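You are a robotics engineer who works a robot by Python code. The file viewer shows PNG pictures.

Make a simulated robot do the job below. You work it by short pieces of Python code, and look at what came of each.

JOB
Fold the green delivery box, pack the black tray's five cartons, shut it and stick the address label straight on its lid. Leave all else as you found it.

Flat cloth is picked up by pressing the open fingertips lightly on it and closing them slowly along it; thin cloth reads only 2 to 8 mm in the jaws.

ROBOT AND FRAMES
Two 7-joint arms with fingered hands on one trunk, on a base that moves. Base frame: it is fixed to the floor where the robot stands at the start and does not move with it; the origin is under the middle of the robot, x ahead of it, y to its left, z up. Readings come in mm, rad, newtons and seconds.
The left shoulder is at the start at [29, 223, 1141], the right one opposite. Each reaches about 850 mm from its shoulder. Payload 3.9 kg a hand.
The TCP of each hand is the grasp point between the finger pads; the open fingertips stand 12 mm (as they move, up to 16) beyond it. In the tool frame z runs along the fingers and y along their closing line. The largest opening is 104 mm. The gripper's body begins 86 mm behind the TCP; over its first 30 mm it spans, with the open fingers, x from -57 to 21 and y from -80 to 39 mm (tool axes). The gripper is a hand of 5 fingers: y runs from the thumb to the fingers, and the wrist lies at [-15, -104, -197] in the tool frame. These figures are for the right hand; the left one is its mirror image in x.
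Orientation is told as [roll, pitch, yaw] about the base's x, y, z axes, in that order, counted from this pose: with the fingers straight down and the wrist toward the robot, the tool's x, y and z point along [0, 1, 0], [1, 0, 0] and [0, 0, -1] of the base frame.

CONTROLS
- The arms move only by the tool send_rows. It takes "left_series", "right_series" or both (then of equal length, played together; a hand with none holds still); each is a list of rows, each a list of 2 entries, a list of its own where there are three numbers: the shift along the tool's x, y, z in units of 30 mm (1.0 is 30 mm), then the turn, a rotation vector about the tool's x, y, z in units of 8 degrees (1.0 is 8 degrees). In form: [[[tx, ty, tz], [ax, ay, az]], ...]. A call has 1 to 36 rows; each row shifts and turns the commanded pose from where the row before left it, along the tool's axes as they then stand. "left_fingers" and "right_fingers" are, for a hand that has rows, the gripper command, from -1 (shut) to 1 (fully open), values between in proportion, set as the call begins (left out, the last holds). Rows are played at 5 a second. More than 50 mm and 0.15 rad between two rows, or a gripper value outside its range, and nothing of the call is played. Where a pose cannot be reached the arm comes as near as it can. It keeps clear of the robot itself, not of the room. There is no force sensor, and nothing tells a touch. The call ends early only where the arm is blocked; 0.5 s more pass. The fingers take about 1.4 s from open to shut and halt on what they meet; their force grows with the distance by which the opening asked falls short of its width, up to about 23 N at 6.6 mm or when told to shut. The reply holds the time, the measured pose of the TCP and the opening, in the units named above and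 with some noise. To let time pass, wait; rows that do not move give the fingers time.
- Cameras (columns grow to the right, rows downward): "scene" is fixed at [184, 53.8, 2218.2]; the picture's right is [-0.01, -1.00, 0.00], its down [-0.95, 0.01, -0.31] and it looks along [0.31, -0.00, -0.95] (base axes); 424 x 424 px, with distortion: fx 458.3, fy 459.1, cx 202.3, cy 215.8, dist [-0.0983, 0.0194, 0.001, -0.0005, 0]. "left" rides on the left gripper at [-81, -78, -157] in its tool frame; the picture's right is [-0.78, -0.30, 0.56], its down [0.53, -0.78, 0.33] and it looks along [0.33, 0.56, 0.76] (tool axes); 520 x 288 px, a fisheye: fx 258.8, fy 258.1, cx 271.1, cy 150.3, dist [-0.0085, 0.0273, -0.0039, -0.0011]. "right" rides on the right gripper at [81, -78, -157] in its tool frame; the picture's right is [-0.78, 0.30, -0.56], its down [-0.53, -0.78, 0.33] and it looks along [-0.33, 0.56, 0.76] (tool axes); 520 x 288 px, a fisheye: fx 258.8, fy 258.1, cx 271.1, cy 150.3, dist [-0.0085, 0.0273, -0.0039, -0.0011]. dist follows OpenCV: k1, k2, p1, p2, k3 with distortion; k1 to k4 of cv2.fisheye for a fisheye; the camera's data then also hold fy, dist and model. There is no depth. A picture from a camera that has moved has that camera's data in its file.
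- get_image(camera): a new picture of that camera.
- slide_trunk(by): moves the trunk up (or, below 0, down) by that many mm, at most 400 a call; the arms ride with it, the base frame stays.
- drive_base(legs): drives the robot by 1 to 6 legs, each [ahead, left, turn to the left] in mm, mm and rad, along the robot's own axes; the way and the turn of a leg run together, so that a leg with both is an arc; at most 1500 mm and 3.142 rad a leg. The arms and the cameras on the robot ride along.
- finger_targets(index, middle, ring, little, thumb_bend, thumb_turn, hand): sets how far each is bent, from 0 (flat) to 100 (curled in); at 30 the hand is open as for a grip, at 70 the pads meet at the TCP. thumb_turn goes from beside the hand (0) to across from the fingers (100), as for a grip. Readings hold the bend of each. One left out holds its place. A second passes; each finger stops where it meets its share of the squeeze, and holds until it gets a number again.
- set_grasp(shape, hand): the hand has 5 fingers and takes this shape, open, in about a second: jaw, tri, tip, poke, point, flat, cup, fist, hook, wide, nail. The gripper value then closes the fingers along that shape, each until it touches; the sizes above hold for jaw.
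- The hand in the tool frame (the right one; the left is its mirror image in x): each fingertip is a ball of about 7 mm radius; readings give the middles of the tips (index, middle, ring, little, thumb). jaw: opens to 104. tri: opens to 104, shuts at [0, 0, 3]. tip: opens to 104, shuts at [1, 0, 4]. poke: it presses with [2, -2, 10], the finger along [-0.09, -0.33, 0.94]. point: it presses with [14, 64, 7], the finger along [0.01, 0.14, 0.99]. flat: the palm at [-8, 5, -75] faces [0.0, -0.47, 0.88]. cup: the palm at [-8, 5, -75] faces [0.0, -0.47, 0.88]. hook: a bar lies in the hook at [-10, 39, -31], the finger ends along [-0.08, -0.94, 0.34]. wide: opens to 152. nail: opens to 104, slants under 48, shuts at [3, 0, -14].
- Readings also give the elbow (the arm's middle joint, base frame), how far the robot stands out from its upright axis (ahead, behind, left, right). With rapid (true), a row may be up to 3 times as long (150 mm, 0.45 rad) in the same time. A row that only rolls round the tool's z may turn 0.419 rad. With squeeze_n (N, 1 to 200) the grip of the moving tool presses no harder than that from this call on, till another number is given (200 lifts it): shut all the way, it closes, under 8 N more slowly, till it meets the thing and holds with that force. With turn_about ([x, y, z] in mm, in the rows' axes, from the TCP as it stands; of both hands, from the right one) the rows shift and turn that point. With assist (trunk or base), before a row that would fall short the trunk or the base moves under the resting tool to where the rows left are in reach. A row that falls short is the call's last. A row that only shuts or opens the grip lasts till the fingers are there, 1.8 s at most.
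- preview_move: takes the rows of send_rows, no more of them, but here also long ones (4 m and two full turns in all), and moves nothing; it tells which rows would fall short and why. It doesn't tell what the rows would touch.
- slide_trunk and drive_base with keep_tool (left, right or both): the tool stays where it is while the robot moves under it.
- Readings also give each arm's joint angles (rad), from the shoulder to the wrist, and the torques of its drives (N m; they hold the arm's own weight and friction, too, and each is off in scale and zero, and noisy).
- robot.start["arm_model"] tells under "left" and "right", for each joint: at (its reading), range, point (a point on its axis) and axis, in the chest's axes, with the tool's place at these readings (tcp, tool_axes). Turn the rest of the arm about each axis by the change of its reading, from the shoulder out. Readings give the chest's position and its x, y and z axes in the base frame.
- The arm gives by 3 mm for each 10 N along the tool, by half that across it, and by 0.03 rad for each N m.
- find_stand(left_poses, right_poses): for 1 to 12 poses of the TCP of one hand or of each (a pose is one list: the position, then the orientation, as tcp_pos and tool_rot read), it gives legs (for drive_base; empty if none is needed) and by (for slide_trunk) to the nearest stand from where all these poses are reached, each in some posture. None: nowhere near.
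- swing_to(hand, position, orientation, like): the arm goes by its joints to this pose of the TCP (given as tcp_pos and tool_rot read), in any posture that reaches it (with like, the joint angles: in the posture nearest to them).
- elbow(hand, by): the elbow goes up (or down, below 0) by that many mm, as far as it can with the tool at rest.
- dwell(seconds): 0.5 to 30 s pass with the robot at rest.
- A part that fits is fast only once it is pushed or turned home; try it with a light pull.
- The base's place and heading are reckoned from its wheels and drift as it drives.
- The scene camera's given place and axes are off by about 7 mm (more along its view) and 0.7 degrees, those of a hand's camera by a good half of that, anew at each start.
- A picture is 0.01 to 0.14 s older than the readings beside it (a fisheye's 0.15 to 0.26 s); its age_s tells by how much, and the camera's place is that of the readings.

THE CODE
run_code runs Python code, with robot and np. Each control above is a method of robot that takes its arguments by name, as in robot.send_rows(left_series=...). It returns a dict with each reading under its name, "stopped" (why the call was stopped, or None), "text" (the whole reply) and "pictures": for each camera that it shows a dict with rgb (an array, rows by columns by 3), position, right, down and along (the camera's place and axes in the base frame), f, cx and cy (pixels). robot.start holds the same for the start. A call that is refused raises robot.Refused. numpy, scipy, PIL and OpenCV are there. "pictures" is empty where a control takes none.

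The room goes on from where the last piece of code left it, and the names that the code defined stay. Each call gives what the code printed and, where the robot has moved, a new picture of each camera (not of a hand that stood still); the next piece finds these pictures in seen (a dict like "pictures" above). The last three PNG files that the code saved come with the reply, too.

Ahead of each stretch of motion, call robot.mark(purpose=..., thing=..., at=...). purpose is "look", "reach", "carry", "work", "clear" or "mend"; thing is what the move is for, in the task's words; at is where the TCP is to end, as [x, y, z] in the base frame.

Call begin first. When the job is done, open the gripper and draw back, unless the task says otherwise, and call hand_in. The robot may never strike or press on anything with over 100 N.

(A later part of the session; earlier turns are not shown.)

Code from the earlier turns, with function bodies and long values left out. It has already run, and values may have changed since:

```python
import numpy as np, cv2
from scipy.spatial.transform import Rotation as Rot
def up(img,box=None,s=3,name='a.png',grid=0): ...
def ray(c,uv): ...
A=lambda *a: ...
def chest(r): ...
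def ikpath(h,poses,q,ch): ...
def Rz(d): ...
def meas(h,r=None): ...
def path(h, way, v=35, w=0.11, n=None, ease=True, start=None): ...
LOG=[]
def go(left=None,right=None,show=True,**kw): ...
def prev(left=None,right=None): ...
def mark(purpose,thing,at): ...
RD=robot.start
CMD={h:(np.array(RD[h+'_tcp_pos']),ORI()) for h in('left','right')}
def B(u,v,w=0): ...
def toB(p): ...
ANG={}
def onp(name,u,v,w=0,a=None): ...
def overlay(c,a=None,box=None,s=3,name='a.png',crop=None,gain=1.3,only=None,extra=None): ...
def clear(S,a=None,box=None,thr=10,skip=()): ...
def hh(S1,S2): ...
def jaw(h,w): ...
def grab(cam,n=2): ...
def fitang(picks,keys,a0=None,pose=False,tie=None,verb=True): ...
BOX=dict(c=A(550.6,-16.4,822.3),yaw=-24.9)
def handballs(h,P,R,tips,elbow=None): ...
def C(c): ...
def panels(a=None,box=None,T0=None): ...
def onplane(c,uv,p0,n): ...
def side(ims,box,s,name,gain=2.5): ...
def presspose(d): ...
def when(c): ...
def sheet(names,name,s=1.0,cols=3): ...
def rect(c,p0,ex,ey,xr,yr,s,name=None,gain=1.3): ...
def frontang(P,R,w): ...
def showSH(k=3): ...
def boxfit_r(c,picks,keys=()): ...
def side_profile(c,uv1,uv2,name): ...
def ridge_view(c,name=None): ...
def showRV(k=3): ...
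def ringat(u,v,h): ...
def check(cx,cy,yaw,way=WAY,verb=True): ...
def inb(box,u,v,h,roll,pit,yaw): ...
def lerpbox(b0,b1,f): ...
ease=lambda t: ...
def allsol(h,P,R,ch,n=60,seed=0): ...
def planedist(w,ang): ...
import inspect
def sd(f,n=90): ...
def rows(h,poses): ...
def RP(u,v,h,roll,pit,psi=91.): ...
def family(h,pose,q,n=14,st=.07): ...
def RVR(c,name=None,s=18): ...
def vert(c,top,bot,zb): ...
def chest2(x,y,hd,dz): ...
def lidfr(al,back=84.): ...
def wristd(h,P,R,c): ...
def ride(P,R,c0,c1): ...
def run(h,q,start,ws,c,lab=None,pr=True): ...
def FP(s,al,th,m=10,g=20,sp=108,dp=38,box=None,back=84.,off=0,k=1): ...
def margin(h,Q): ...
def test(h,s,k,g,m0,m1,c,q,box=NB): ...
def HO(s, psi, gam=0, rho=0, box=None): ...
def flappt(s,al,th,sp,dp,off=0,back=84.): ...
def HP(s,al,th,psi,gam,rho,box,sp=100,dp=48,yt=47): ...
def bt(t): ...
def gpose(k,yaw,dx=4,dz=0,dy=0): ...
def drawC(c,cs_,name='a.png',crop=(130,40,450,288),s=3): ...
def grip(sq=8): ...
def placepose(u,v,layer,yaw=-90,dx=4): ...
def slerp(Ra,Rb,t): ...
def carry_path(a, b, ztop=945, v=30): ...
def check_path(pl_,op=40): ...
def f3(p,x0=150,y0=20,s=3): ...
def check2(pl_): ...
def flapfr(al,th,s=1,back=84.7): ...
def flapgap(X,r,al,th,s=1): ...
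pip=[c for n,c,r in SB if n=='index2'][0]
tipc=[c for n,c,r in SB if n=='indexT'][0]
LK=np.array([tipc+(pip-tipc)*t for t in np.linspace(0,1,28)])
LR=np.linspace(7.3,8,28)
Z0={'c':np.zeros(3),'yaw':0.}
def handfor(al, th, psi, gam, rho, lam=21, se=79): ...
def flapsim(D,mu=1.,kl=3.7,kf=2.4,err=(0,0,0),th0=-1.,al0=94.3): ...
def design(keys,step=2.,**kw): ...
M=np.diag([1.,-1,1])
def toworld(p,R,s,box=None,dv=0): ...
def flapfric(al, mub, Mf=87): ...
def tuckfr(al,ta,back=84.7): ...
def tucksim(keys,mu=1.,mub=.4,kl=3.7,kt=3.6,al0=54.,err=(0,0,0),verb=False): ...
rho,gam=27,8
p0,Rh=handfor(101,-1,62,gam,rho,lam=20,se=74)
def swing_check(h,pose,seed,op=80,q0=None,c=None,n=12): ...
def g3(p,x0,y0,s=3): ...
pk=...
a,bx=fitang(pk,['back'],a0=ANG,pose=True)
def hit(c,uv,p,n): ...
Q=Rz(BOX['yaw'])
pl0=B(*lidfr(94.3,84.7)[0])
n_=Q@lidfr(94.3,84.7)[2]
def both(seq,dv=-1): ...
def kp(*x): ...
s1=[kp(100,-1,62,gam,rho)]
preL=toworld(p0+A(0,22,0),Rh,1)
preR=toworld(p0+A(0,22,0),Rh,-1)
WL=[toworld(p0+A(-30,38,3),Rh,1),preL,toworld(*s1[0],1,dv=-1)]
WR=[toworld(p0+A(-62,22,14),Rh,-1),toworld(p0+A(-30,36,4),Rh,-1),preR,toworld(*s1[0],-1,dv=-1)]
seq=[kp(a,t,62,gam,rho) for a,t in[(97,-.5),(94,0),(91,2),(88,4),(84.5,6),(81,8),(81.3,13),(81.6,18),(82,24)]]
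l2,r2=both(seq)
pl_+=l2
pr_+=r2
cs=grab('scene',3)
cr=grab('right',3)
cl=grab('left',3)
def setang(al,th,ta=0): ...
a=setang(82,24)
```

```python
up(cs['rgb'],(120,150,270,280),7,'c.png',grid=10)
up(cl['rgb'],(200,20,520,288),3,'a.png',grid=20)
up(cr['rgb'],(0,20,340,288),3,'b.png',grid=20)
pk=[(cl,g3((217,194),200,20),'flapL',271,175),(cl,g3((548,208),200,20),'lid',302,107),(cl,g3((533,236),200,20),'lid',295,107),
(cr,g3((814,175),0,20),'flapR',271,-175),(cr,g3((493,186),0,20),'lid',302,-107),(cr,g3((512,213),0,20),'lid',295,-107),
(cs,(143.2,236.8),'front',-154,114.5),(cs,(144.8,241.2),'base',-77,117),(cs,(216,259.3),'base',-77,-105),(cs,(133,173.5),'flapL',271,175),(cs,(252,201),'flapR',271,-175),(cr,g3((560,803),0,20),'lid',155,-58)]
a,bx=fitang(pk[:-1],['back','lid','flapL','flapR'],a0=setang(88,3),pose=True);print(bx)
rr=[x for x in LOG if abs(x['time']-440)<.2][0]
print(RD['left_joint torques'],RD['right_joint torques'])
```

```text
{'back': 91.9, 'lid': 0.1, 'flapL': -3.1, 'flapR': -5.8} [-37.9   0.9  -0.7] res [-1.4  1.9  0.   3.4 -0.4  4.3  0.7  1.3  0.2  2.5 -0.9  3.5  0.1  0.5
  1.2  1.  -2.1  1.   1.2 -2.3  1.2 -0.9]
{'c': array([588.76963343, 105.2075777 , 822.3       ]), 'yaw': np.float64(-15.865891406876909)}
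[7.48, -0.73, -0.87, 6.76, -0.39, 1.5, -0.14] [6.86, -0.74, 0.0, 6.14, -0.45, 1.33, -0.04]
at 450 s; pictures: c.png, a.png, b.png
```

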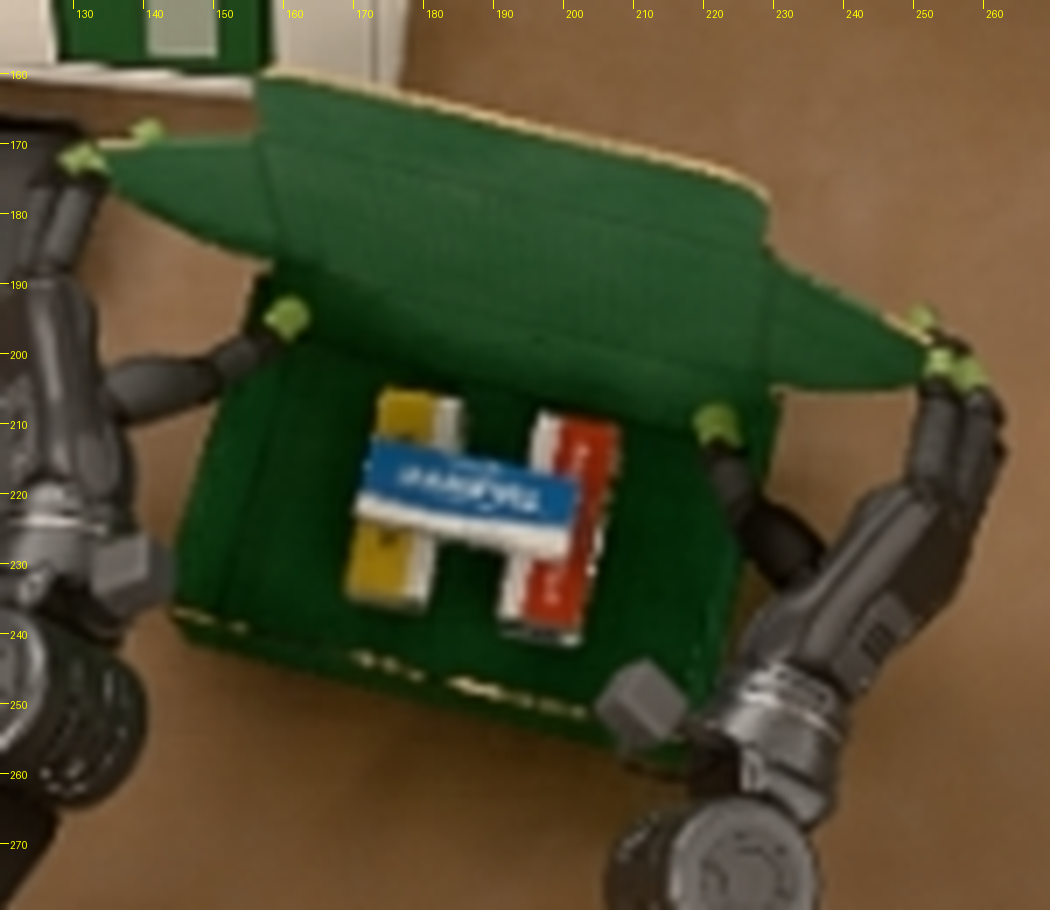

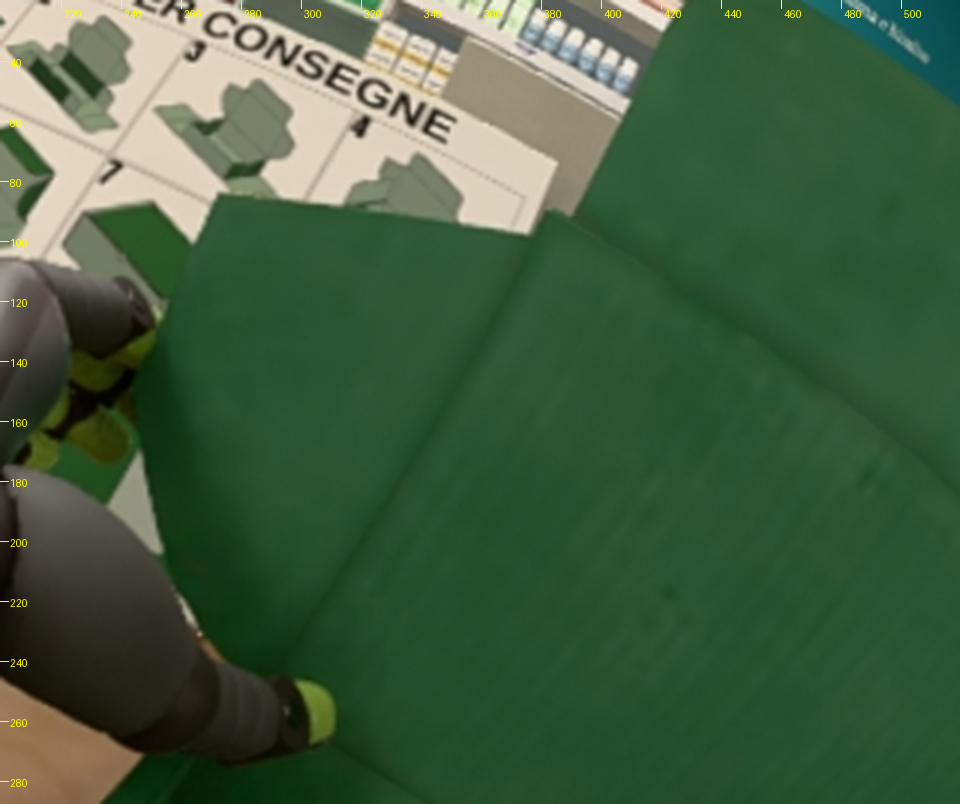

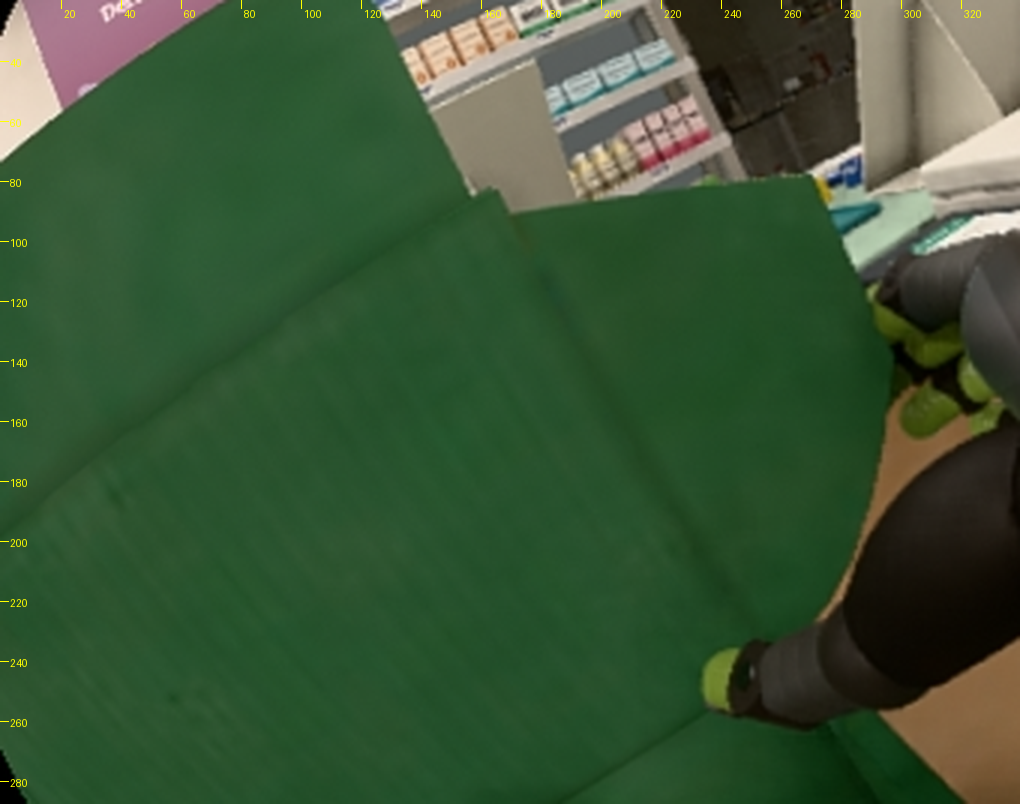

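```python
pk2=[p if p[2]!='lid' or p[3]!=295 else (p[0],p[1],'lid',295,p[4]*1.015) for p in pk[:-1]]
pk2=[(cl,g3((217,194),200,20),'flapL',271,175),(cl,g3((548,208),200,20),'lid',302,107),(cl,g3((135,385),200,20),'flapL',222,175),
(cr,g3((814,175),0,20),'flapR',271,-175),(cr,g3((493,186),0,20),'lid',302,-107),(cr,g3((893,360),0,20),'flapR',222,-175),
(cs,(143.2,236.3),'front',-154,114.5),(cs,(145.5,241),'base',-77,117),(cs,(219,259.8),'base',-77,-117),(cs,(156.3,159.7),'tuck',370,99),(cs,(157.5,187),'back',155,114.5),(cs,(230.5,205),'back',155,-114.5),(cs,(229,184.7),'lid',302,-107)]
for keys_ in (['back','lid','flapL','flapR','tilt'],['back','lid','flapL','flapR','tip'],['back','lid','flapL','flapR']):
    a,bx=fitang(pk2,keys_,a0=setang(88,0),pose=True);print(bx)
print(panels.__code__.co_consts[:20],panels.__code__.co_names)
```

```text
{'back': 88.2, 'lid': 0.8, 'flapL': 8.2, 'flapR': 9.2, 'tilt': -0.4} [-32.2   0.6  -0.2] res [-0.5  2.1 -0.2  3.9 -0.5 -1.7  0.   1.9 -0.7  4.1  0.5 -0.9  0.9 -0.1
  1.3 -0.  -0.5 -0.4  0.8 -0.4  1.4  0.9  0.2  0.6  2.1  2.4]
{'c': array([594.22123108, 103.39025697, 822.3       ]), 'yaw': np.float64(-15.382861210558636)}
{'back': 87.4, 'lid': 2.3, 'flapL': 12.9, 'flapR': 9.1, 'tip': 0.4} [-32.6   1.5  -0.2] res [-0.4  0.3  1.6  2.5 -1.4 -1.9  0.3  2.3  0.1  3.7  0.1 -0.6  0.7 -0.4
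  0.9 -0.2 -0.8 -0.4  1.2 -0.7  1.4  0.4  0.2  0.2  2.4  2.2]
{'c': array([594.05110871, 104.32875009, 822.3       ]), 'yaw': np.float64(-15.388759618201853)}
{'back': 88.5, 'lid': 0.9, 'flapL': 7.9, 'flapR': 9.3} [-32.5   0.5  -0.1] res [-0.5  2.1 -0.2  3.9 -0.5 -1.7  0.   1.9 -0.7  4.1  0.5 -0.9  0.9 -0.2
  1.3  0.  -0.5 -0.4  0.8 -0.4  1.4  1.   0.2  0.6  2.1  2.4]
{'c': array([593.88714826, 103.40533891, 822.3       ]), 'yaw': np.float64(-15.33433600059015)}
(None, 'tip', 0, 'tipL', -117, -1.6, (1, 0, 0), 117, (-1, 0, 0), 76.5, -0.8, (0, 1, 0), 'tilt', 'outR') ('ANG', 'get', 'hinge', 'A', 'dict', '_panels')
at 450 s; pictures: none, as the robot has not moved
```

```python
overlay(cs,a,bx,8,'c.png',crop=(125,150,265,225))
overlay(cl,a,bx,3,'a.png',crop=(200,20,520,288))
overlay(cr,a,bx,3,'b.png',crop=(0,20,340,288))
Pn=panels(a,bx) if len(inspect.signature(panels).parameters)>1 else None
for h,nm,s in(('left','flapL',1),('right','flapR',-1)):
    P,R=meas(h) if True else None
    E=[R.T@(np.ravel(onp(Pn,nm,u_,s*175)) -P) for u_ in(222,230,240,250)] if False else None
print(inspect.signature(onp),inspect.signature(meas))
```

```text
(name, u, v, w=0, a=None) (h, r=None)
at 450 s; pictures: c.png, a.png, b.png
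```

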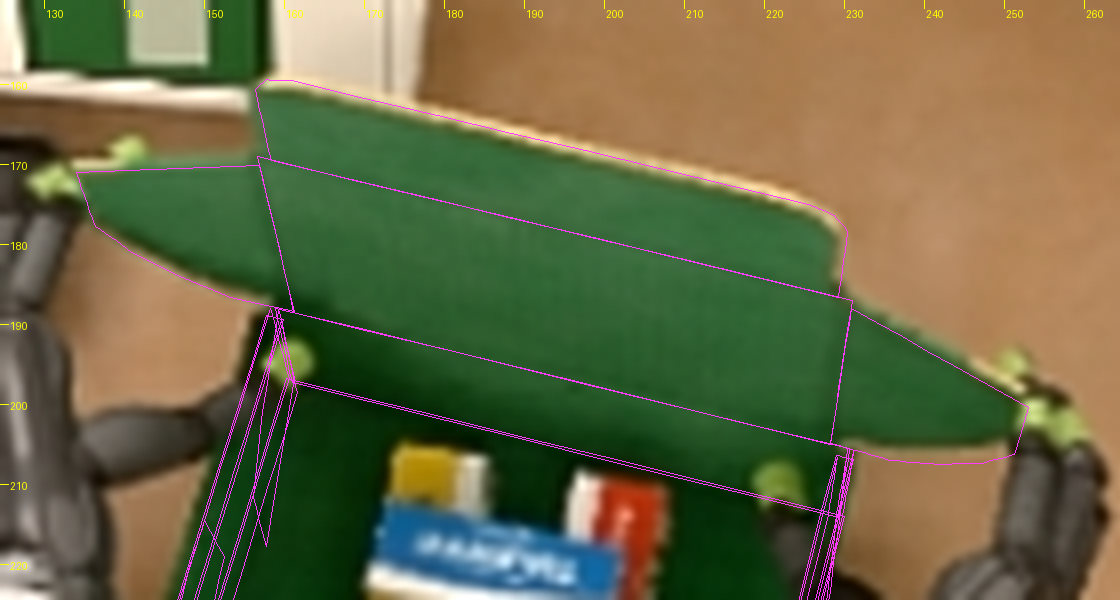

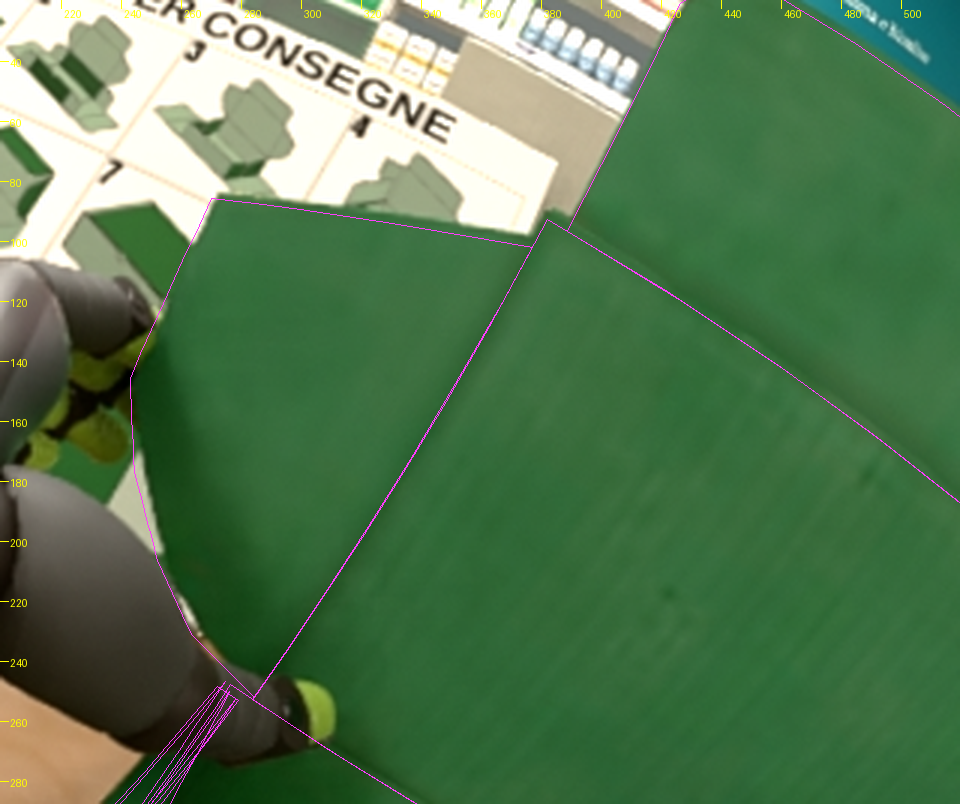

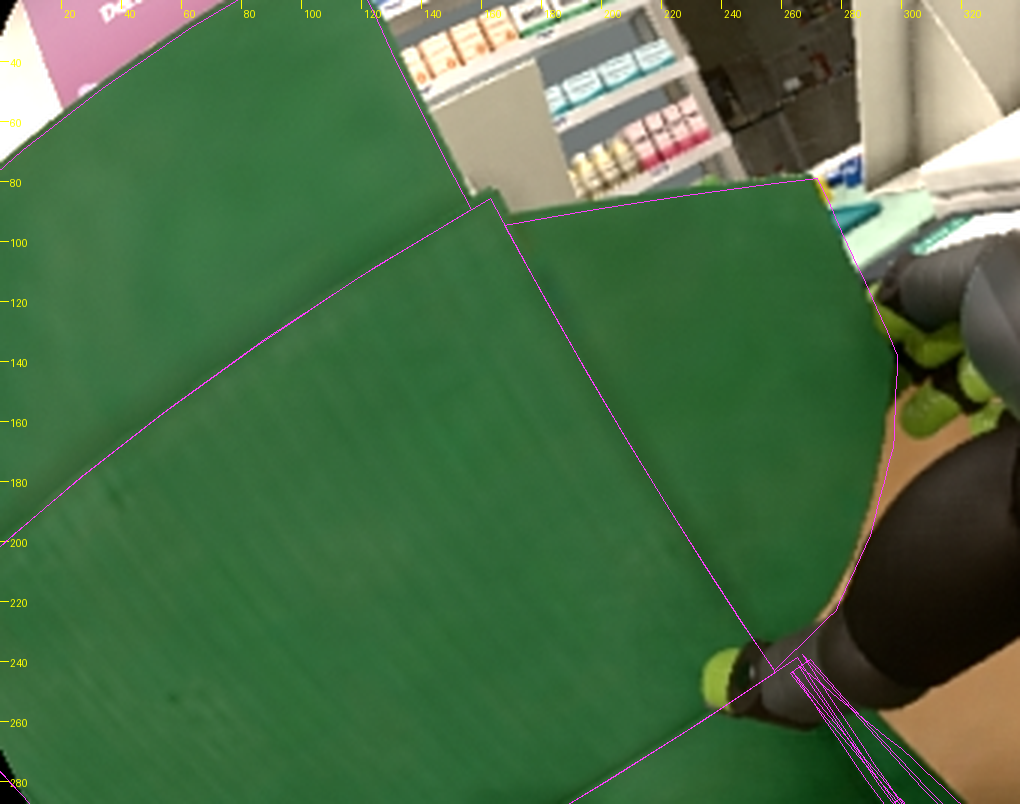

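```python
BOX.update(c=A(594.8,103.0,822.3),yaw=-15.3);ANG.update(back=88.)
BK=88.
_lidfr=lidfr
def lidfr(al,back=None): return _lidfr(al,BK)
ANG.update(lid=.9,flapL=4.5,flapR=4.5)
AL=180-BK-.9
def toboxpose(P,R,s):
    Q=Rz(BOX['yaw']).T;p,R=Q@(P-BOX['c']),Q@R
    return (p,R) if s>0 else (M@p,M@R@np.diag([-1.,1,1]))
for h,s in(('left',1),('right',-1)):
    p,R=toboxpose(*meas(h),s);pc,Rc=toboxpose(*CMD[h],s);O,es,ed,no=flapfr(AL,4.5)
    E=np.array([R.T@(O+x*es+68*ed+1.5*no-p) for x in np.arange(55,95,1.)]);j=np.argmin(abs(E[:,0]+6)+0)
    T=np.array(RD[h+'_fingertips'])*[s,1,1]
    print(h,p.round(1),pc.round(1),'edge at index plane: s',55+j,E[j].round(1),'dir',(R.T@es).round(2),'thumb',(p+R@T[4]).round(1),'index tip',(p+R@T[0]).round(1))
print(lidfr(AL)[0])
def spin(p,R,c,dpsi,dgam=0,drho=0):
    Q=Rot.from_rotvec([0,0,np.radians(dpsi)]).as_matrix()@Rot.from_rotvec([0,np.radians(dgam),0]).as_matrix()@Rot.from_rotvec([np.radians(drho),0,0]).as_matrix()
    return c+Q@(p-c),Q@R
pc,Rc=toboxpose(*CMD['left'],1);O,es,ed,no=flapfr(AL,4.5);cpt=O+70*es+68*ed
for dpsi,dg,dr in[(14,0,0),(18,-5,0),(22,-5,0),(20,-5,-8),(18,-10,0)]:
    p,R=spin(pc,Rc,cpt,dpsi,dg,dr);SL=handballs('left',*toworld(p,R,1),jaw('left',80));SR=handballs('right',*toworld(p,R,-1),jaw('right',80))
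    print(dpsi,dg,dr,'thumb',(p+R@A(0,-47,3.3)).round(),'wrist',(p+R@A(15,-104,-197)).round(),hh(SL,SR),clear(SL,dict(ANG),thr=5))
```

```text
left [ 69.6 134.4 121.3] [ 70.3 132.7 121.2] edge at index plane: s 69 [ -6.   44.2 -19.6] dir [-0.89  0.34 -0.31] thumb [ 48.2  96.5 105.1] index tip [ 99.1 170.3 142.3]
right [ 69.9 135.  121.5] [ 70.8 133.2 121.2] edge at index plane: s 69 [ -6.1  43.6 -19.4] dir [-0.89  0.34 -0.31] thumb [ 48.2  95.6 104.8] index tip [ 99.5 170.7 142.5]
[79.23961049  0.         78.45217992]
14 0 0 thumb [ 69.  90. 104.] wrist [-137.   86.  139.] cam-cam:77 flapL/index2:-5 flapL/index1:2 lid/thumbT:4
18 -5 0 thumb [ 79.  91. 102.] wrist [-129.   72.  119.] cam-cam:54 lid/thumbT:-6 flapL/index2:-5 front/wrist:-1 ridgeL/palm:-1 inL/palm:-1 outL/palm:0 ridgeL/wrist:0 inL/wrist:0 lid/thumb:2 flapL/index1:2 earFL/palm:3 outL/wrist:3 earFL/wrist:4
22 -5 0 thumb [ 84.  92. 102.] wrist [-121.   58.  119.] wrist-wrist:27 lid/thumbT:-5 flapL/index2:-5 lid/thumb:-4 front/wrist:-1 ridgeL/palm:1 inL/palm:1 flapL/index1:2 outL/palm:3 ridgeL/wrist:4 inL/wrist:4
20 -5 -8 thumb [ 82.  86. 114.] wrist [-125.   64.  124.] wrist-wrist:39 lid/thumbT:-7 flapL/index2:-4 lid/thumb:-1 front/wrist:3 flapL/index1:3 ridgeL/palm:4 inL/palm:4 outL/palm:5
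18 -10 0 thumb [ 83.  93. 101.] wrist [-125.   73.  100.] cam-cam:51 front/wrist:-16 ridgeL/wrist:-14 inL/wrist:-14 ridgeL/palm:-13 inL/palm:-13 outL/palm:-12 outL/wrist:-11 earFL/palm:-10 earFL/wrist:-10 lid/thumbT:-6 flapL/index2:-5 lid/thumb:-2 flapL/index1:2
at 450 s; pictures: none, as the robot has not moved
```

```python
pl_,pr_=[],[]
for t in np.linspace(0,1,9)[1:]:
    t=ease(t) if False else .5-.5*np.cos(np.pi*t)
    for h,s,L in(('left',1,pl_),('right',-1,pr_)):
        pc,Rc=toboxpose(*CMD[h],s);p,R=spin(pc,Rc,cpt,23*t,2*t,-4*t);L.append(toworld(p+A(0,-.8*t,0),R,s))
SL=handballs('left',*pl_[-1],jaw('left',80));SR=handballs('right',*pr_[-1],jaw('right',80));print(hh(SL,SR),clear(SL,ANG,thr=10))
prev(left=pl_,right=pr_)
mark('mend','flaps of the lid',pr_[-1][0])
r=go(left=pl_,right=pr_)
cs=grab('scene',3);cr=grab('right',3);cl=grab('left',3)
a=dict(ANG,back=85,flapL=18,flapR=18)
overlay(cs,a,None,7,'c.png',crop=(120,145,270,275))
overlay(cl,a,None,2,'a.png')
overlay(cr,a,None,2,'b.png')
```

```text
wrist-wrist:18 lid/thumbT:-7 flapL/index2:-5 lid/thumb:-1 flapL/index1:2 flapL/middle2:8
8 rows: every row is in reach
left fingertips at the last pose, as now bent (base frame): [[739.0, 246.0, 962.0], [735.0, 249.0, 946.0], [728.0, 258.0, 932.0], [712.0, 268.0, 924.0], [697.0, 164.0, 932.0]]
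right fingertips at the last pose, as now bent (base frame): [[645.0, -95.0, 963.0], [640.0, -96.0, 946.0], [630.0, -99.0, 933.0], [611.0, -100.0, 925.0], [651.0, -2.0, 932.0]]
t 452.0 stopped None
left tcp [713.2 208.9 945.6] rpy [-69.9 -14.4  64.6] err [-0.3  2.2 -1. ] [-0.5  0.1  0.1] w 80.4 elbow [291.8, 403.8, 902.9]
   q [0.213, 0.099, -0.578, 1.765, -1.105, -1.169, 2.344] tau [9.73, -4.54, -1.28, 6.36, -0.32, 1.66, -0.16] bend [40.0, 39.0, 39.0, 39.0, 39.0, 99.0]
   tips [[-7.1, 45.5, 3.7], [10.7, 46.8, 3.9], [27.8, 48.0, 0.6], [42.1, 48.1, -14.9], [0.2, -47.7, 3.4]]
right tcp [641.3 -50.4 946.1] rpy [ 70.1 -14.7 -94.9] err [-2.9 -3.1 -0.5] [ 0.2 -0.3  0.1] w 79.3 elbow [208.3, -66.9, 905.8]
   q [0.276, 0.07, -0.721, 1.707, -1.164, -1.391, 2.412] tau [9.8, -4.35, -0.35, 5.11, -0.51, 1.27, -0.04] bend [39.0, 39.0, 40.0, 39.0, 39.0, 99.0]
   tips [[5.8, 46.7, 3.2], [-11.1, 46.7, 3.7], [-27.1, 46.8, -0.1], [-42.2, 47.6, -16.0], [-1.4, -48.8, 3.2]]
at 452 s; pictures: scene, right, left, c.png, a.png, b.png
```

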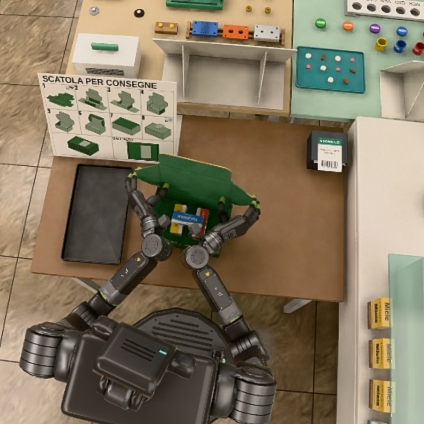

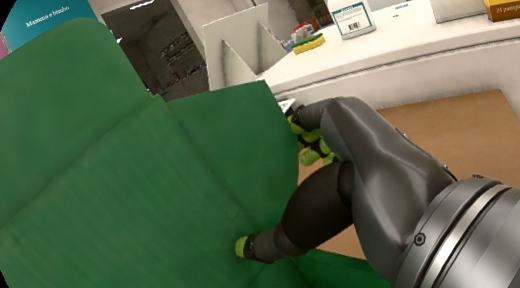

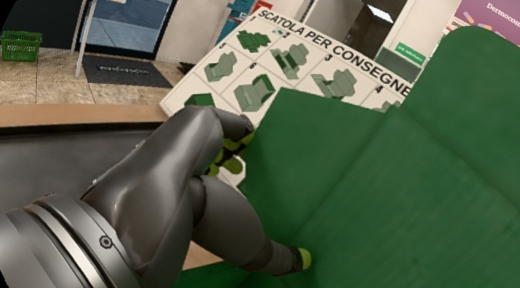

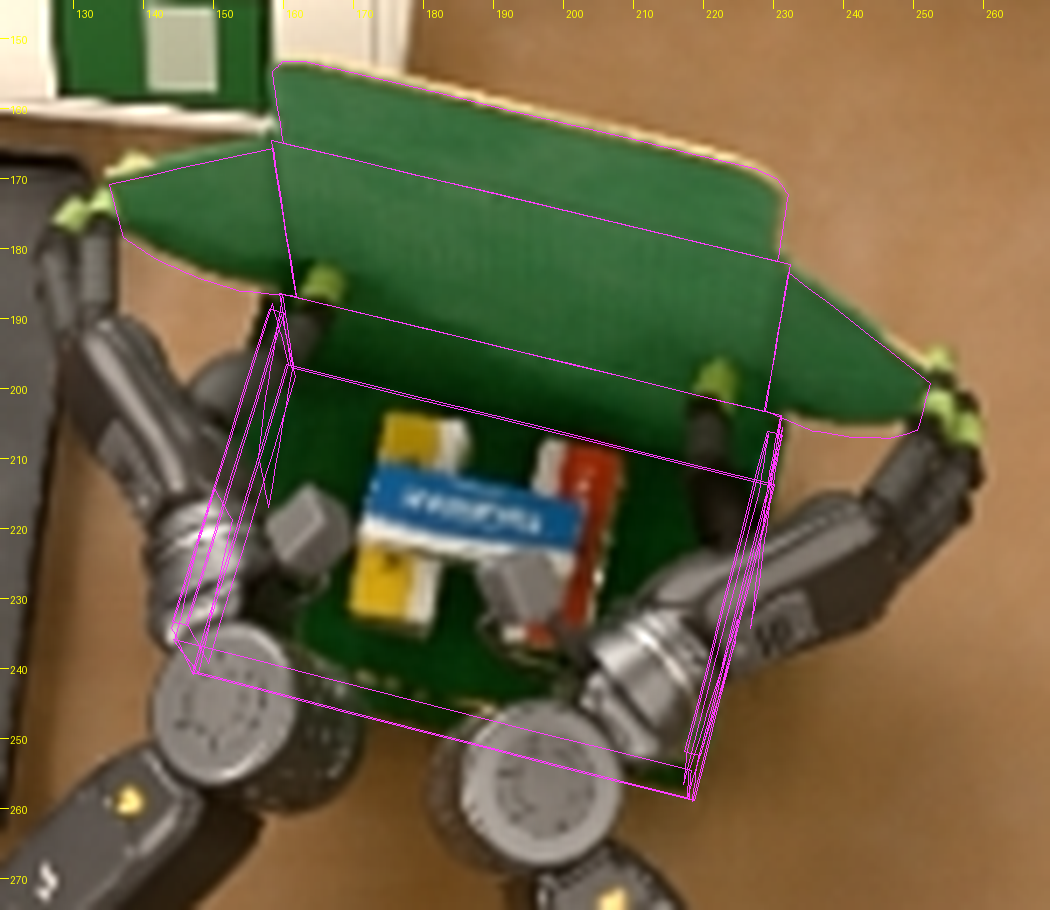

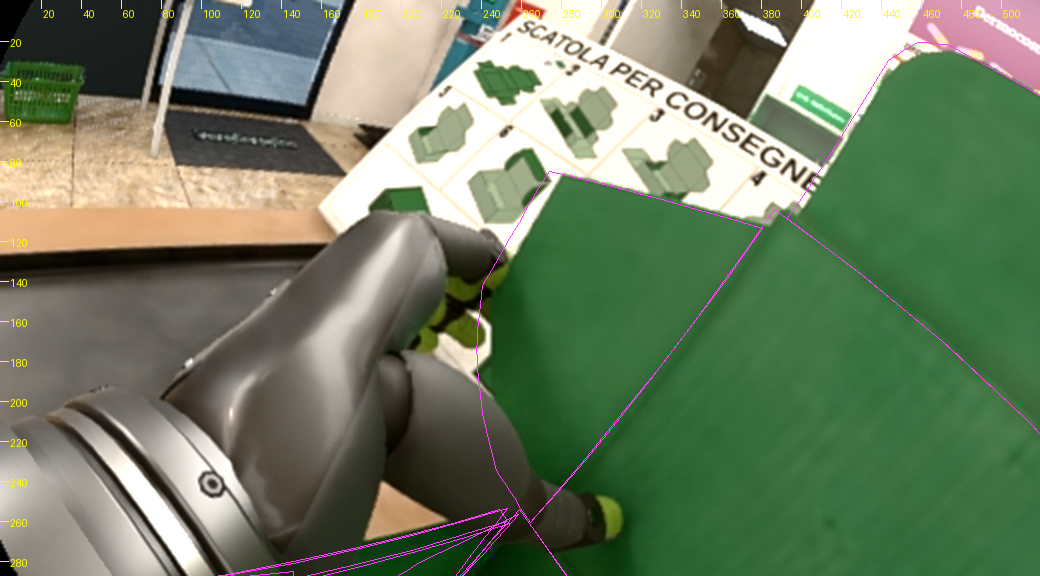

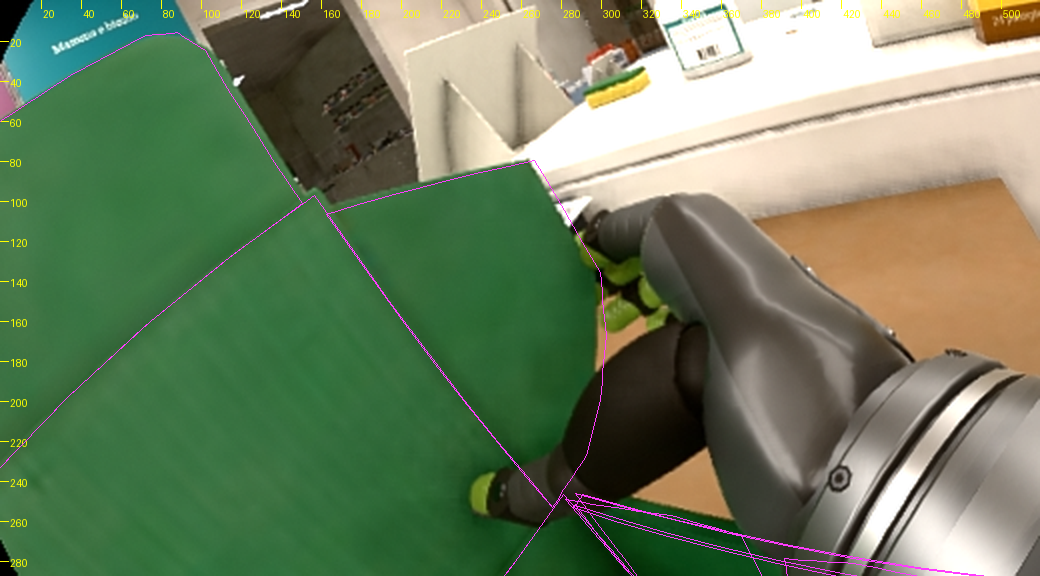

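```python
import inspect
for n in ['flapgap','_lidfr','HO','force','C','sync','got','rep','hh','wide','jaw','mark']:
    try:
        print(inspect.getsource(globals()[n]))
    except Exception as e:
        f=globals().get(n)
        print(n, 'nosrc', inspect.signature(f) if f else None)
print(pip,tipc,LK.round(1),LR,Z0)
print(CMD)
for c in ['scene','left','right']:
    g=grab(c,3)
print(type(g))
print(RD.keys() if hasattr(RD,'keys') else type(RD))
```

```text
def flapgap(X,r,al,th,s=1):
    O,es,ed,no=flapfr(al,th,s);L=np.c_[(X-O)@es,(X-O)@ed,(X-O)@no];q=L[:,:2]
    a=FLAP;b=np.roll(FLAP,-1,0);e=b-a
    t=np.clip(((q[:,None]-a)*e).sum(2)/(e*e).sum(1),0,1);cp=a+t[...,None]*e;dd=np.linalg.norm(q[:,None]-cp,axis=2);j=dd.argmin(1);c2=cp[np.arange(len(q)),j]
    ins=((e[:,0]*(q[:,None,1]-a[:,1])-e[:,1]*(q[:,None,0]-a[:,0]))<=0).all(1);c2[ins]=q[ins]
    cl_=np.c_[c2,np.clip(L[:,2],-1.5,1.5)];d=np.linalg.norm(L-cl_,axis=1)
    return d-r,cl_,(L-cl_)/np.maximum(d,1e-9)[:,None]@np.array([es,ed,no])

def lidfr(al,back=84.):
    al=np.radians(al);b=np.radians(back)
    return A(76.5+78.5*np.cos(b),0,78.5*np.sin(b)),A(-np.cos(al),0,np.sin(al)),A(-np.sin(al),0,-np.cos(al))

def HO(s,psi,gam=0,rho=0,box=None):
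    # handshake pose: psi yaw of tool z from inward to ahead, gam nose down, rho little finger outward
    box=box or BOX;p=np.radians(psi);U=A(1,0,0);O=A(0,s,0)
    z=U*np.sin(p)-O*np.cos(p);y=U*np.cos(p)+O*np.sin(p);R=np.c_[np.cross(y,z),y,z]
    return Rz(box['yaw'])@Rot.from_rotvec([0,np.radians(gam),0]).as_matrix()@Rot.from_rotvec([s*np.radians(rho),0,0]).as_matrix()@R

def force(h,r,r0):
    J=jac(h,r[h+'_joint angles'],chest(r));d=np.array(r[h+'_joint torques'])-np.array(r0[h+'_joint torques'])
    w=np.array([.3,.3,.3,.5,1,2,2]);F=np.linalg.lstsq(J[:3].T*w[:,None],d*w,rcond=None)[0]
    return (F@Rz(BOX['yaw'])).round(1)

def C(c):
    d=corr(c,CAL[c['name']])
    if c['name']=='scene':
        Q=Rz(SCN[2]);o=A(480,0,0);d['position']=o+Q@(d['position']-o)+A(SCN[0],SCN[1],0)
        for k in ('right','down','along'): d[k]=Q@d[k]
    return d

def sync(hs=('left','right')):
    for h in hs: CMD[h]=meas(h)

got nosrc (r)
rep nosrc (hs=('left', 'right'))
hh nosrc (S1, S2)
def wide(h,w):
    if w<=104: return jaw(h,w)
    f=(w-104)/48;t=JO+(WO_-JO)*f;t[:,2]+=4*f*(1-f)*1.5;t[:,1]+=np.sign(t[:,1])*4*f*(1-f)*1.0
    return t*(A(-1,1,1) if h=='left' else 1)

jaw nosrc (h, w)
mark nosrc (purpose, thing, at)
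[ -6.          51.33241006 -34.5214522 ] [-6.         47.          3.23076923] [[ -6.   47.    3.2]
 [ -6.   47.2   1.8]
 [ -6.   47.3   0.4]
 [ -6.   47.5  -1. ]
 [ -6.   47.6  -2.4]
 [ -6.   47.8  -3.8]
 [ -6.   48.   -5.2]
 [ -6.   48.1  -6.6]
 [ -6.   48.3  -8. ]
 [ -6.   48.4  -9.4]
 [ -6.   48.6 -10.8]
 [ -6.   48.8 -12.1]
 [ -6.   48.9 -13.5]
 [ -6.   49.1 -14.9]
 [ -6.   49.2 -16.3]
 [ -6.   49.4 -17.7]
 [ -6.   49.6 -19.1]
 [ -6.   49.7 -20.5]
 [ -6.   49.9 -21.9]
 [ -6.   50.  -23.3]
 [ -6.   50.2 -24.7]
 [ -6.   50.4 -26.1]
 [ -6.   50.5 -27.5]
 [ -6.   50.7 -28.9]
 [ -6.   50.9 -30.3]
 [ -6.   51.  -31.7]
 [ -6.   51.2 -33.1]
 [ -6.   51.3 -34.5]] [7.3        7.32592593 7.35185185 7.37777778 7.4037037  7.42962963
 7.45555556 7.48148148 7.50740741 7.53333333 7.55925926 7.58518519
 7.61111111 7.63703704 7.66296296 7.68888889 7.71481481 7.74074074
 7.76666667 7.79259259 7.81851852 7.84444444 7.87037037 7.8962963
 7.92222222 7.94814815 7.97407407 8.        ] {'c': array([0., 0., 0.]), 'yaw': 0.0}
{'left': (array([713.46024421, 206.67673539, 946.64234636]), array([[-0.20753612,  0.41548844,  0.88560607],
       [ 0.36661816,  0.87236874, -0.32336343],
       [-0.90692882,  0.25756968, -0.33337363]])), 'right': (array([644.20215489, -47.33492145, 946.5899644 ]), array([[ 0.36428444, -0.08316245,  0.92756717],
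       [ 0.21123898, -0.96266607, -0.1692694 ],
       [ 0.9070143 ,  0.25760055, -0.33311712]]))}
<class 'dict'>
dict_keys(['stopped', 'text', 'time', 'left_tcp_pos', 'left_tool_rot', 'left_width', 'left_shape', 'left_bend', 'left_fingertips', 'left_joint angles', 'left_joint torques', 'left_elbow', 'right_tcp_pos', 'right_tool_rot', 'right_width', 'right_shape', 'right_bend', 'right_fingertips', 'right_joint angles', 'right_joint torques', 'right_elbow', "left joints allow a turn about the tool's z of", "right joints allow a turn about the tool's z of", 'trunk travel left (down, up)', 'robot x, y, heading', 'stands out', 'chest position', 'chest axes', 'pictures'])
at 452 s; pictures: none, as the robot has not moved
```

```python
cs=grab('scene',3);cl=grab('left',3);cr=grab('right',3)
a=dict(ANG,back=85,lid=1,flapL=15,flapR=15,tuck=0)
bx=dict(c=BOX['c']+Rz(BOX['yaw'])@A(6,-1,0),yaw=BOX['yaw'])
overlay(cs,a,bx,s=4,name='a.png',crop=(60,130,280,330))
overlay(cl,a,bx,s=2,name='b.png')
overlay(cr,a,bx,s=2,name='c.png')
print(RD['left_fingertips'],RD['right_fingertips'],RD['left_bend'],RD['right_bend'])
```

```text
[[-7.1, 45.5, 3.7], [10.7, 46.8, 3.9], [27.8, 48.0, 0.6], [42.1, 48.1, -14.9], [0.2, -47.7, 3.4]] [[5.8, 46.7, 3.2], [-11.1, 46.7, 3.7], [-27.1, 46.8, -0.1], [-42.2, 47.6, -16.0], [-1.4, -48.8, 3.2]] [40.0, 39.0, 39.0, 39.0, 39.0, 99.0] [39.0, 39.0, 40.0, 39.0, 39.0, 99.0]
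at 452 s; pictures: a.png, b.png, c.png
```

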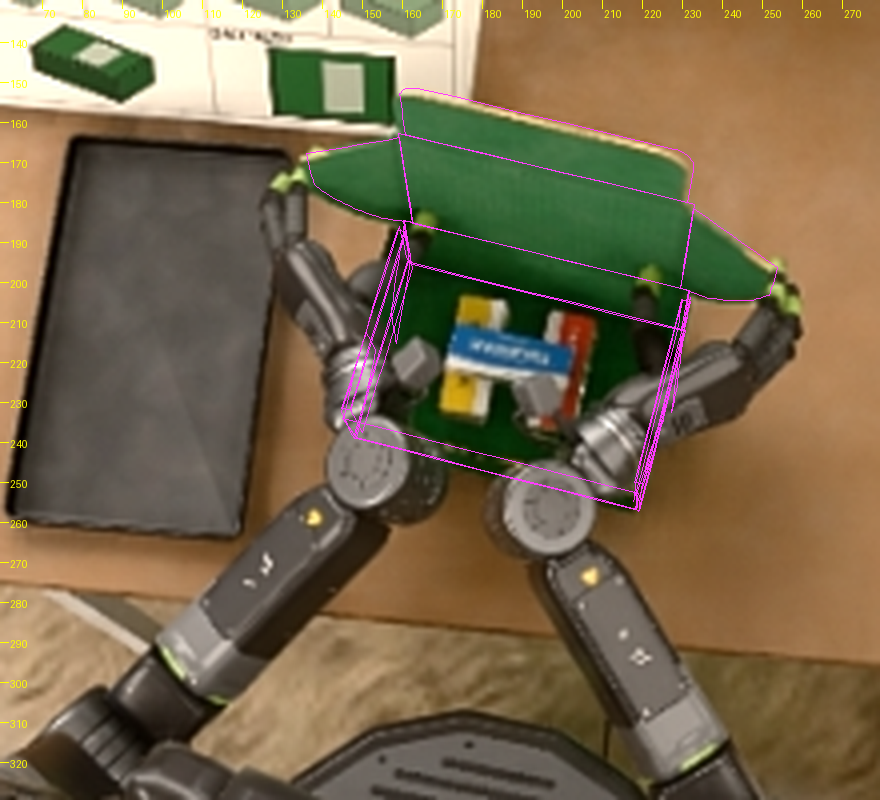

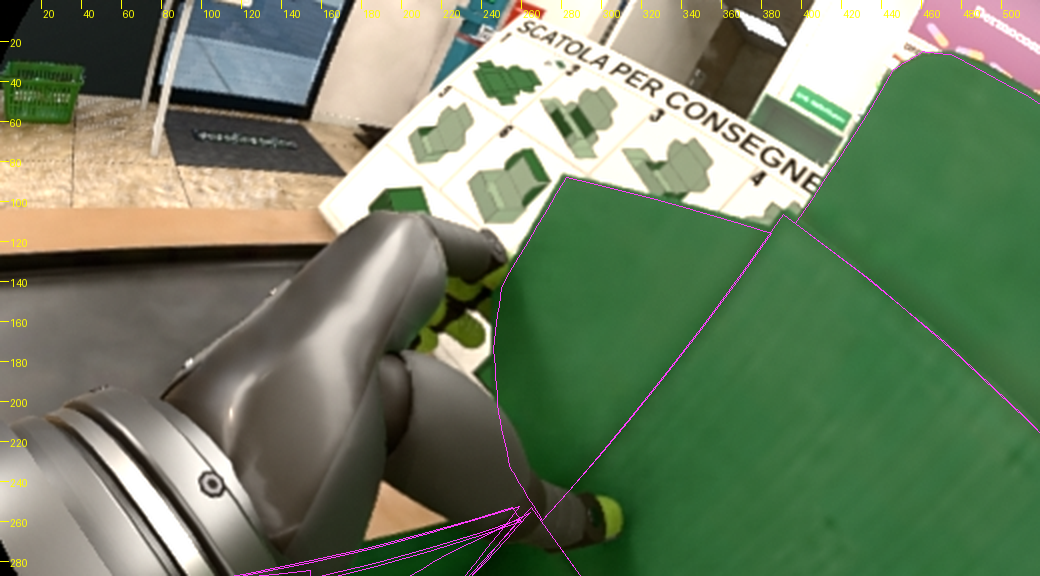

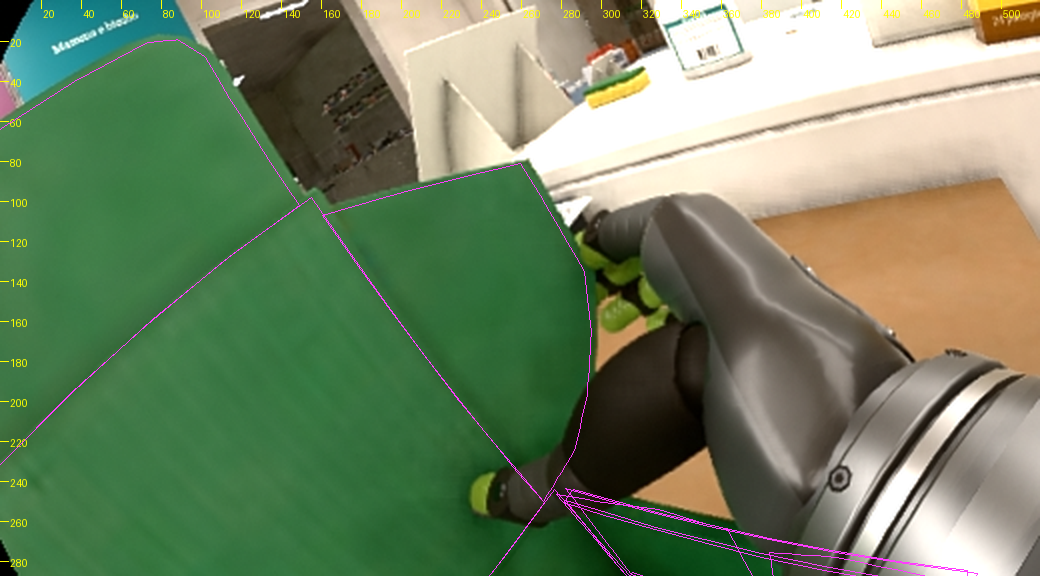

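```python
BOX=dict(c=BOX['c']+Rz(BOX['yaw'])@A(6,-1,0),yaw=BOX['yaw'])
ANG.update(back=85,lid=1,flapL=15,flapR=15,tuck=0);BK=85
pk=[(cl,(282.5,88),'flapL',271,175),(cl,(390.5,106.5),'lid',302,107),(cr,(263.5,79.5),'flapR',271,-175),(cr,(158,94.5),'lid',302,-107),
    (cs,(134.5+.8,167),'flapL',271,175),(cs,(253.7,195),'flapR',271,-175)]
try:
    a,bx=fitang(pk,['lid','flapL','flapR'],a0=dict(ANG),pose=True);print(a,bx)
except Exception as e: print('err',e)
for h,s in (('left',1),('right',-1)):
    P,R=meas(h);p,Rb=toboxpose(P,R,s);pc,Rc=toboxpose(*CMD[h],s)
    X=p+LK@Rb.T;g,c_,n=flapgap(X,LR,94,15);j=g.argmin()
    print(h,p.round(1),pc.round(1),'gap',g[j].round(1),c_[j].round(1),j,n[j].round(2))
    X=pc+LK@Rc.T;g,c_,n=flapgap(X,LR,94,15);j=g.argmin();print('  cmd gap',g[j].round(1),c_[j].round(1),j)
    from scipy.optimize import least_squares
    r=least_squares(lambda x:Rot.from_matrix(HO(1,*x,Z0)@Rc.T).as_rotvec(),[85,10,23]);print('  psi,gam,rho',r.x.round(1),r.cost)
    print('  thumb',(p+Rb@A(0,-47.7,3.4)).round(1))
print(kp(94,15,85,10,23)[0].round(1), handfor(94,15,85,10,23,lam=22,se=69)[0].round(1))
print(lidfr(94))
```

```text
{'lid': 0.8, 'flapL': 12.5, 'flapR': 13.0} [-5.  -0.7 -0.2] res [ 0.4  0.7 -0.3 -0.2 -0.6  1.   0.9  1.2  1.   1.4  0.2  2.3]
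{'back': 85, 'lid': np.float64(0.8238588501175341), 'front': 85.94692884074395, 'earFL': 86.0, 'earBL': 97.6, 'earBR': 83, 'earFR': 87, 'flapL': np.float64(12.45167293784129), 'outL': 90, 'rollL': 180.0, 'outR': 90, 'rollR': 180, 'flapR': np.float64(12.951783184551873), 'tuck': 0} {'c': array([595.30205953, 101.06347317, 822.3       ]), 'yaw': np.float64(-15.457061088733095)}
left [ 80.3 134.4 123.3] [ 81.1 132.3 124.3] gap -0.3 [68.4 69.   1.5] 16 [ 0.1   1.   -0.01]
  cmd gap -2.4 [69.9 69.   1.5] 16
  psi,gam,rho [85.3 18.1 17.4] 1.4937129012652748e-22
  thumb [ 75.4  88.6 110.3]
right [ 79.3 134.7 123.8] [ 81.3 131.  124.3] gap -0.2 [68.5 69.   1.5] 15 [ 0.17  0.99 -0.01]
  cmd gap -3.6 [70.2 69.   1.5] 17
  psi,gam,rho [85.1 18.1 17.5] 3.1678035733698285e-23
  thumb [ 74.2  89.  110.6]
[ 81.3 137.4 126. ] [ 82.8 137.1 120.6]
(array([83.34172581,  0.        , 78.2012838 ]), array([0.06975647, 0.        , 0.99756405]), array([-0.99756405,  0.        ,  0.06975647]))
at 452 s; pictures: none, as the robot has not moved
```

```python
BOX=dict(c=A(594.8,103,822.3)+Rz(-15.3)@A(3.5,-1.2,0),yaw=-15.35)
ANG.update(back=85,lid=.9,flapL=14,flapR=14)
for h,s in (('left',1),('right',-1)):
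    P,R=meas(h);p,Rb=toboxpose(P,R,s);X=p+LK@Rb.T;g,c_,n=flapgap(X,LR,94,14);j=g.argmin();print(h,p.round(1),g[j].round(1),c_[j].round(1),j)
print(handfor(94,14,85.2,18.1,17.4,lam=21,se=69)[0].round(1))
def check(keys,every=3,**kw):
    D=design(keys,**kw);out=[]
    for i,(x,(p,R),tag) in enumerate(D):
        if i%every and not tag: continue
        Pl,Rl=toworld(p,R,1);Pr,Rr=toworld(p,R,-1)
        Sl=handballs('left',Pl,Rl,jaw('left',80));Sr=handballs('right',Pr,Rr,jaw('right',80))
        print(x.round(0),p.round(0),'hh',hh(Sl,Sr),clear(Sl,setang(x[0],x[1]),thr=6))
    print('sd',np.round(handfor.sd,1))
    return D
keys=[(94,14,85.2,18.1,17.4),(92,30,77,14,22),(90,48,68,10,26),(88,72,62,12,26),(85,101,56,20,26),(60,101,56,50,26)]
D=check(keys,every=4,lam=21,se=69)
```

```text
left [ 82.6 134.7 123.3] -0.1 [68.5 69.   1.5] 16
right [ 81.9 134.4 123.8] -0.5 [69.1 69.   1.5] 16
[ 80.7 135.3 124. ]
[94. 16. 84. 18. 18.] [ 78. 135. 124.] hh wrist-wrist:31 flapL/index2:0
[93. 23. 81. 16. 20.] [ 66. 132. 123.] hh wrist-wrist:54 flapL/index2:0
[92. 30. 77. 14. 22.] [ 55. 129. 122.] hh wrist-wrist:75 flapL/index2:0
[91. 37. 73. 12. 24.] [ 44. 124. 122.] hh cam-cam:83 flapL/index2:1
[90. 44. 70. 11. 25.] [ 34. 119. 120.] hh cam-cam:89 flapL/index2:1
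[90. 48. 68. 10. 26.] [ 30. 117. 120.] hh cam-cam:92 flapL/index2:1 flapL/indexT:6
[90. 52. 67. 10. 26.] [ 25. 113. 120.] hh cam-cam:90 flapL/index2:1 flapL/indexT:4
[89. 59. 65. 11. 26.] [ 18. 106. 119.] hh cam-cam:86 flapL/index2:0 flapL/indexT:1
[88. 66. 63. 12. 26.] [ 12. 101. 120.] hh cam-cam:86 flapL/index2:1 flapL/indexT:1
[88. 72. 62. 12. 26.] [  7.  97. 120.] hh cam-cam:87 flapL/indexT:1 flapL/index2:2
[88. 74. 62. 13. 26.] [  6.  96. 120.] hh cam-cam:86 flapL/indexT:1 flapL/index2:3
[87. 82. 60. 15. 26.] [  1.  90. 121.] hh cam-cam:84 flapL/indexT:1 flapL/index2:4
[86. 89. 58. 17. 26.] [ -3.  84. 122.] hh thumbT-thumbT:79 flapL/indexT:1 flapL/index2:5
[85. 97. 57. 19. 26.] [ -6.  78. 123.] hh thumbT-thumbT:68 flapL/indexT:1
[ 85. 101.  56.  20.  26.] [ -7.  75. 124.] hh thumbT-thumbT:62 flapL/indexT:1
[ 81. 101.  56.  25.  26.] [-11.  75. 123.] hh thumbT-thumbT:62 flapL/indexT:1
[ 73. 101.  56.  34.  26.] [-19.  75. 120.] hh thumbT-thumbT:62 flapL/indexT:1 flapL/index2:6
[ 66. 101.  56.  43.  26.] [-24.  75. 117.] hh thumbT-thumbT:62 flapL/indexT:1 flapL/index2:5
[ 60. 101.  56.  50.  26.] [-26.  75. 114.] hh thumbT-thumbT:62 flapL/indexT:1 outL/ringT:4 ridgeL/ringT:4 flapL/index2:5
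sd [60.6 49.8]
at 452 s; pictures: none, as the robot has not moved
```

```python
hf=lambda *x: handfor(*x,lam=21,se=69)
ks=[(93,22,81,16,20),(92,30,77,14,22),(91,39,72.5,12,24),(90,50,67.5,10,26)]
seq=[hf(*k) for k in ks];dvs=[-2.8,-2.2,-1.8,-1.5]
wl=[toworld(p,R,1,dv=d) for (p,R),d in zip(seq,dvs)];wr=[toworld(p,R,-1,dv=d) for (p,R),d in zip(seq,dvs)]
L=path('left',wl,v=7,w=.05);Rr=path('right',wr,n=len(L));print(len(L),len(Rr))
print(prev(L,Rr))
for h,W in (('left',wl),('right',wr)):
    o=ikpath(h,W,RD[h+'_joint angles'],chest(RD))
    print(h,o if not isinstance(o,(list,tuple)) else [np.round(x,2) if not isinstance(x,tuple) else x for x in o][-1:])
```

```text
11 11
11 rows: every row is in reach
left fingertips at the last pose, as now bent (base frame): [[688.0, 228.0, 961.0], [688.0, 237.0, 945.0], [685.0, 248.0, 931.0], [673.0, 262.0, 924.0], [626.0, 167.0, 924.0]]
right fingertips at the last pose, as now bent (base frame): [[610.0, -57.0, 960.0], [605.0, -63.0, 945.0], [597.0, -70.0, 932.0], [579.0, -78.0, 924.0], [587.0, 28.0, 923.0]]
{'stopped': None, 'text': 'every row is in reach\nleft fingertips at the last pose, as now bent (base frame): [[688.0, 228.0, 961.0], [688.0, 237.0, 945.0], [685.0, 248.0, 931.0], [673.0, 262.0, 924.0], [626.0, 167.0, 924.0]]\nright fingertips at the last pose, as now bent (base frame): [[610.0, -57.0, 960.0], [605.0, -63.0, 945.0], [597.0, -70.0, 932.0], [579.0, -78.0, 924.0], [587.0, 28.0, 923.0]]', 'every row is in reach': '', 'left fingertips at the last pose, as now bent (base frame)': [[688.0, 228.0, 961.0], [688.0, 237.0, 945.0], [685.0, 248.0, 931.0], [673.0, 262.0, 924.0], [626.0, 167.0, 924.0]], 'right fingertips at the last pose, as now bent (base frame)': [[610.0, -57.0, 960.0], [605.0, -63.0, 945.0], [597.0, -70.0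, 932.0], [579.0, -78.0, 924.0], [587.0, 28.0, 923.0]], 'pictures': {}}
left [(array([ 0.06443275,  0.34898964, -0.64666414,  1.98630853, -1.00910615,
       -0.95256984,  2.33034966]), np.float64(0.0031957621143867353), array([258.73636424, 490.17380997, 907.3059299 ]))]
right [(array([ 0.14416083,  0.29448446, -0.82303486,  1.94779069, -1.10524361,
       -1.20457686,  2.38238407]), np.float64(0.002908810886066703), array([ 147.2690785 , -128.04202496,  905.81372106]))]
at 452 s; pictures: scene
```

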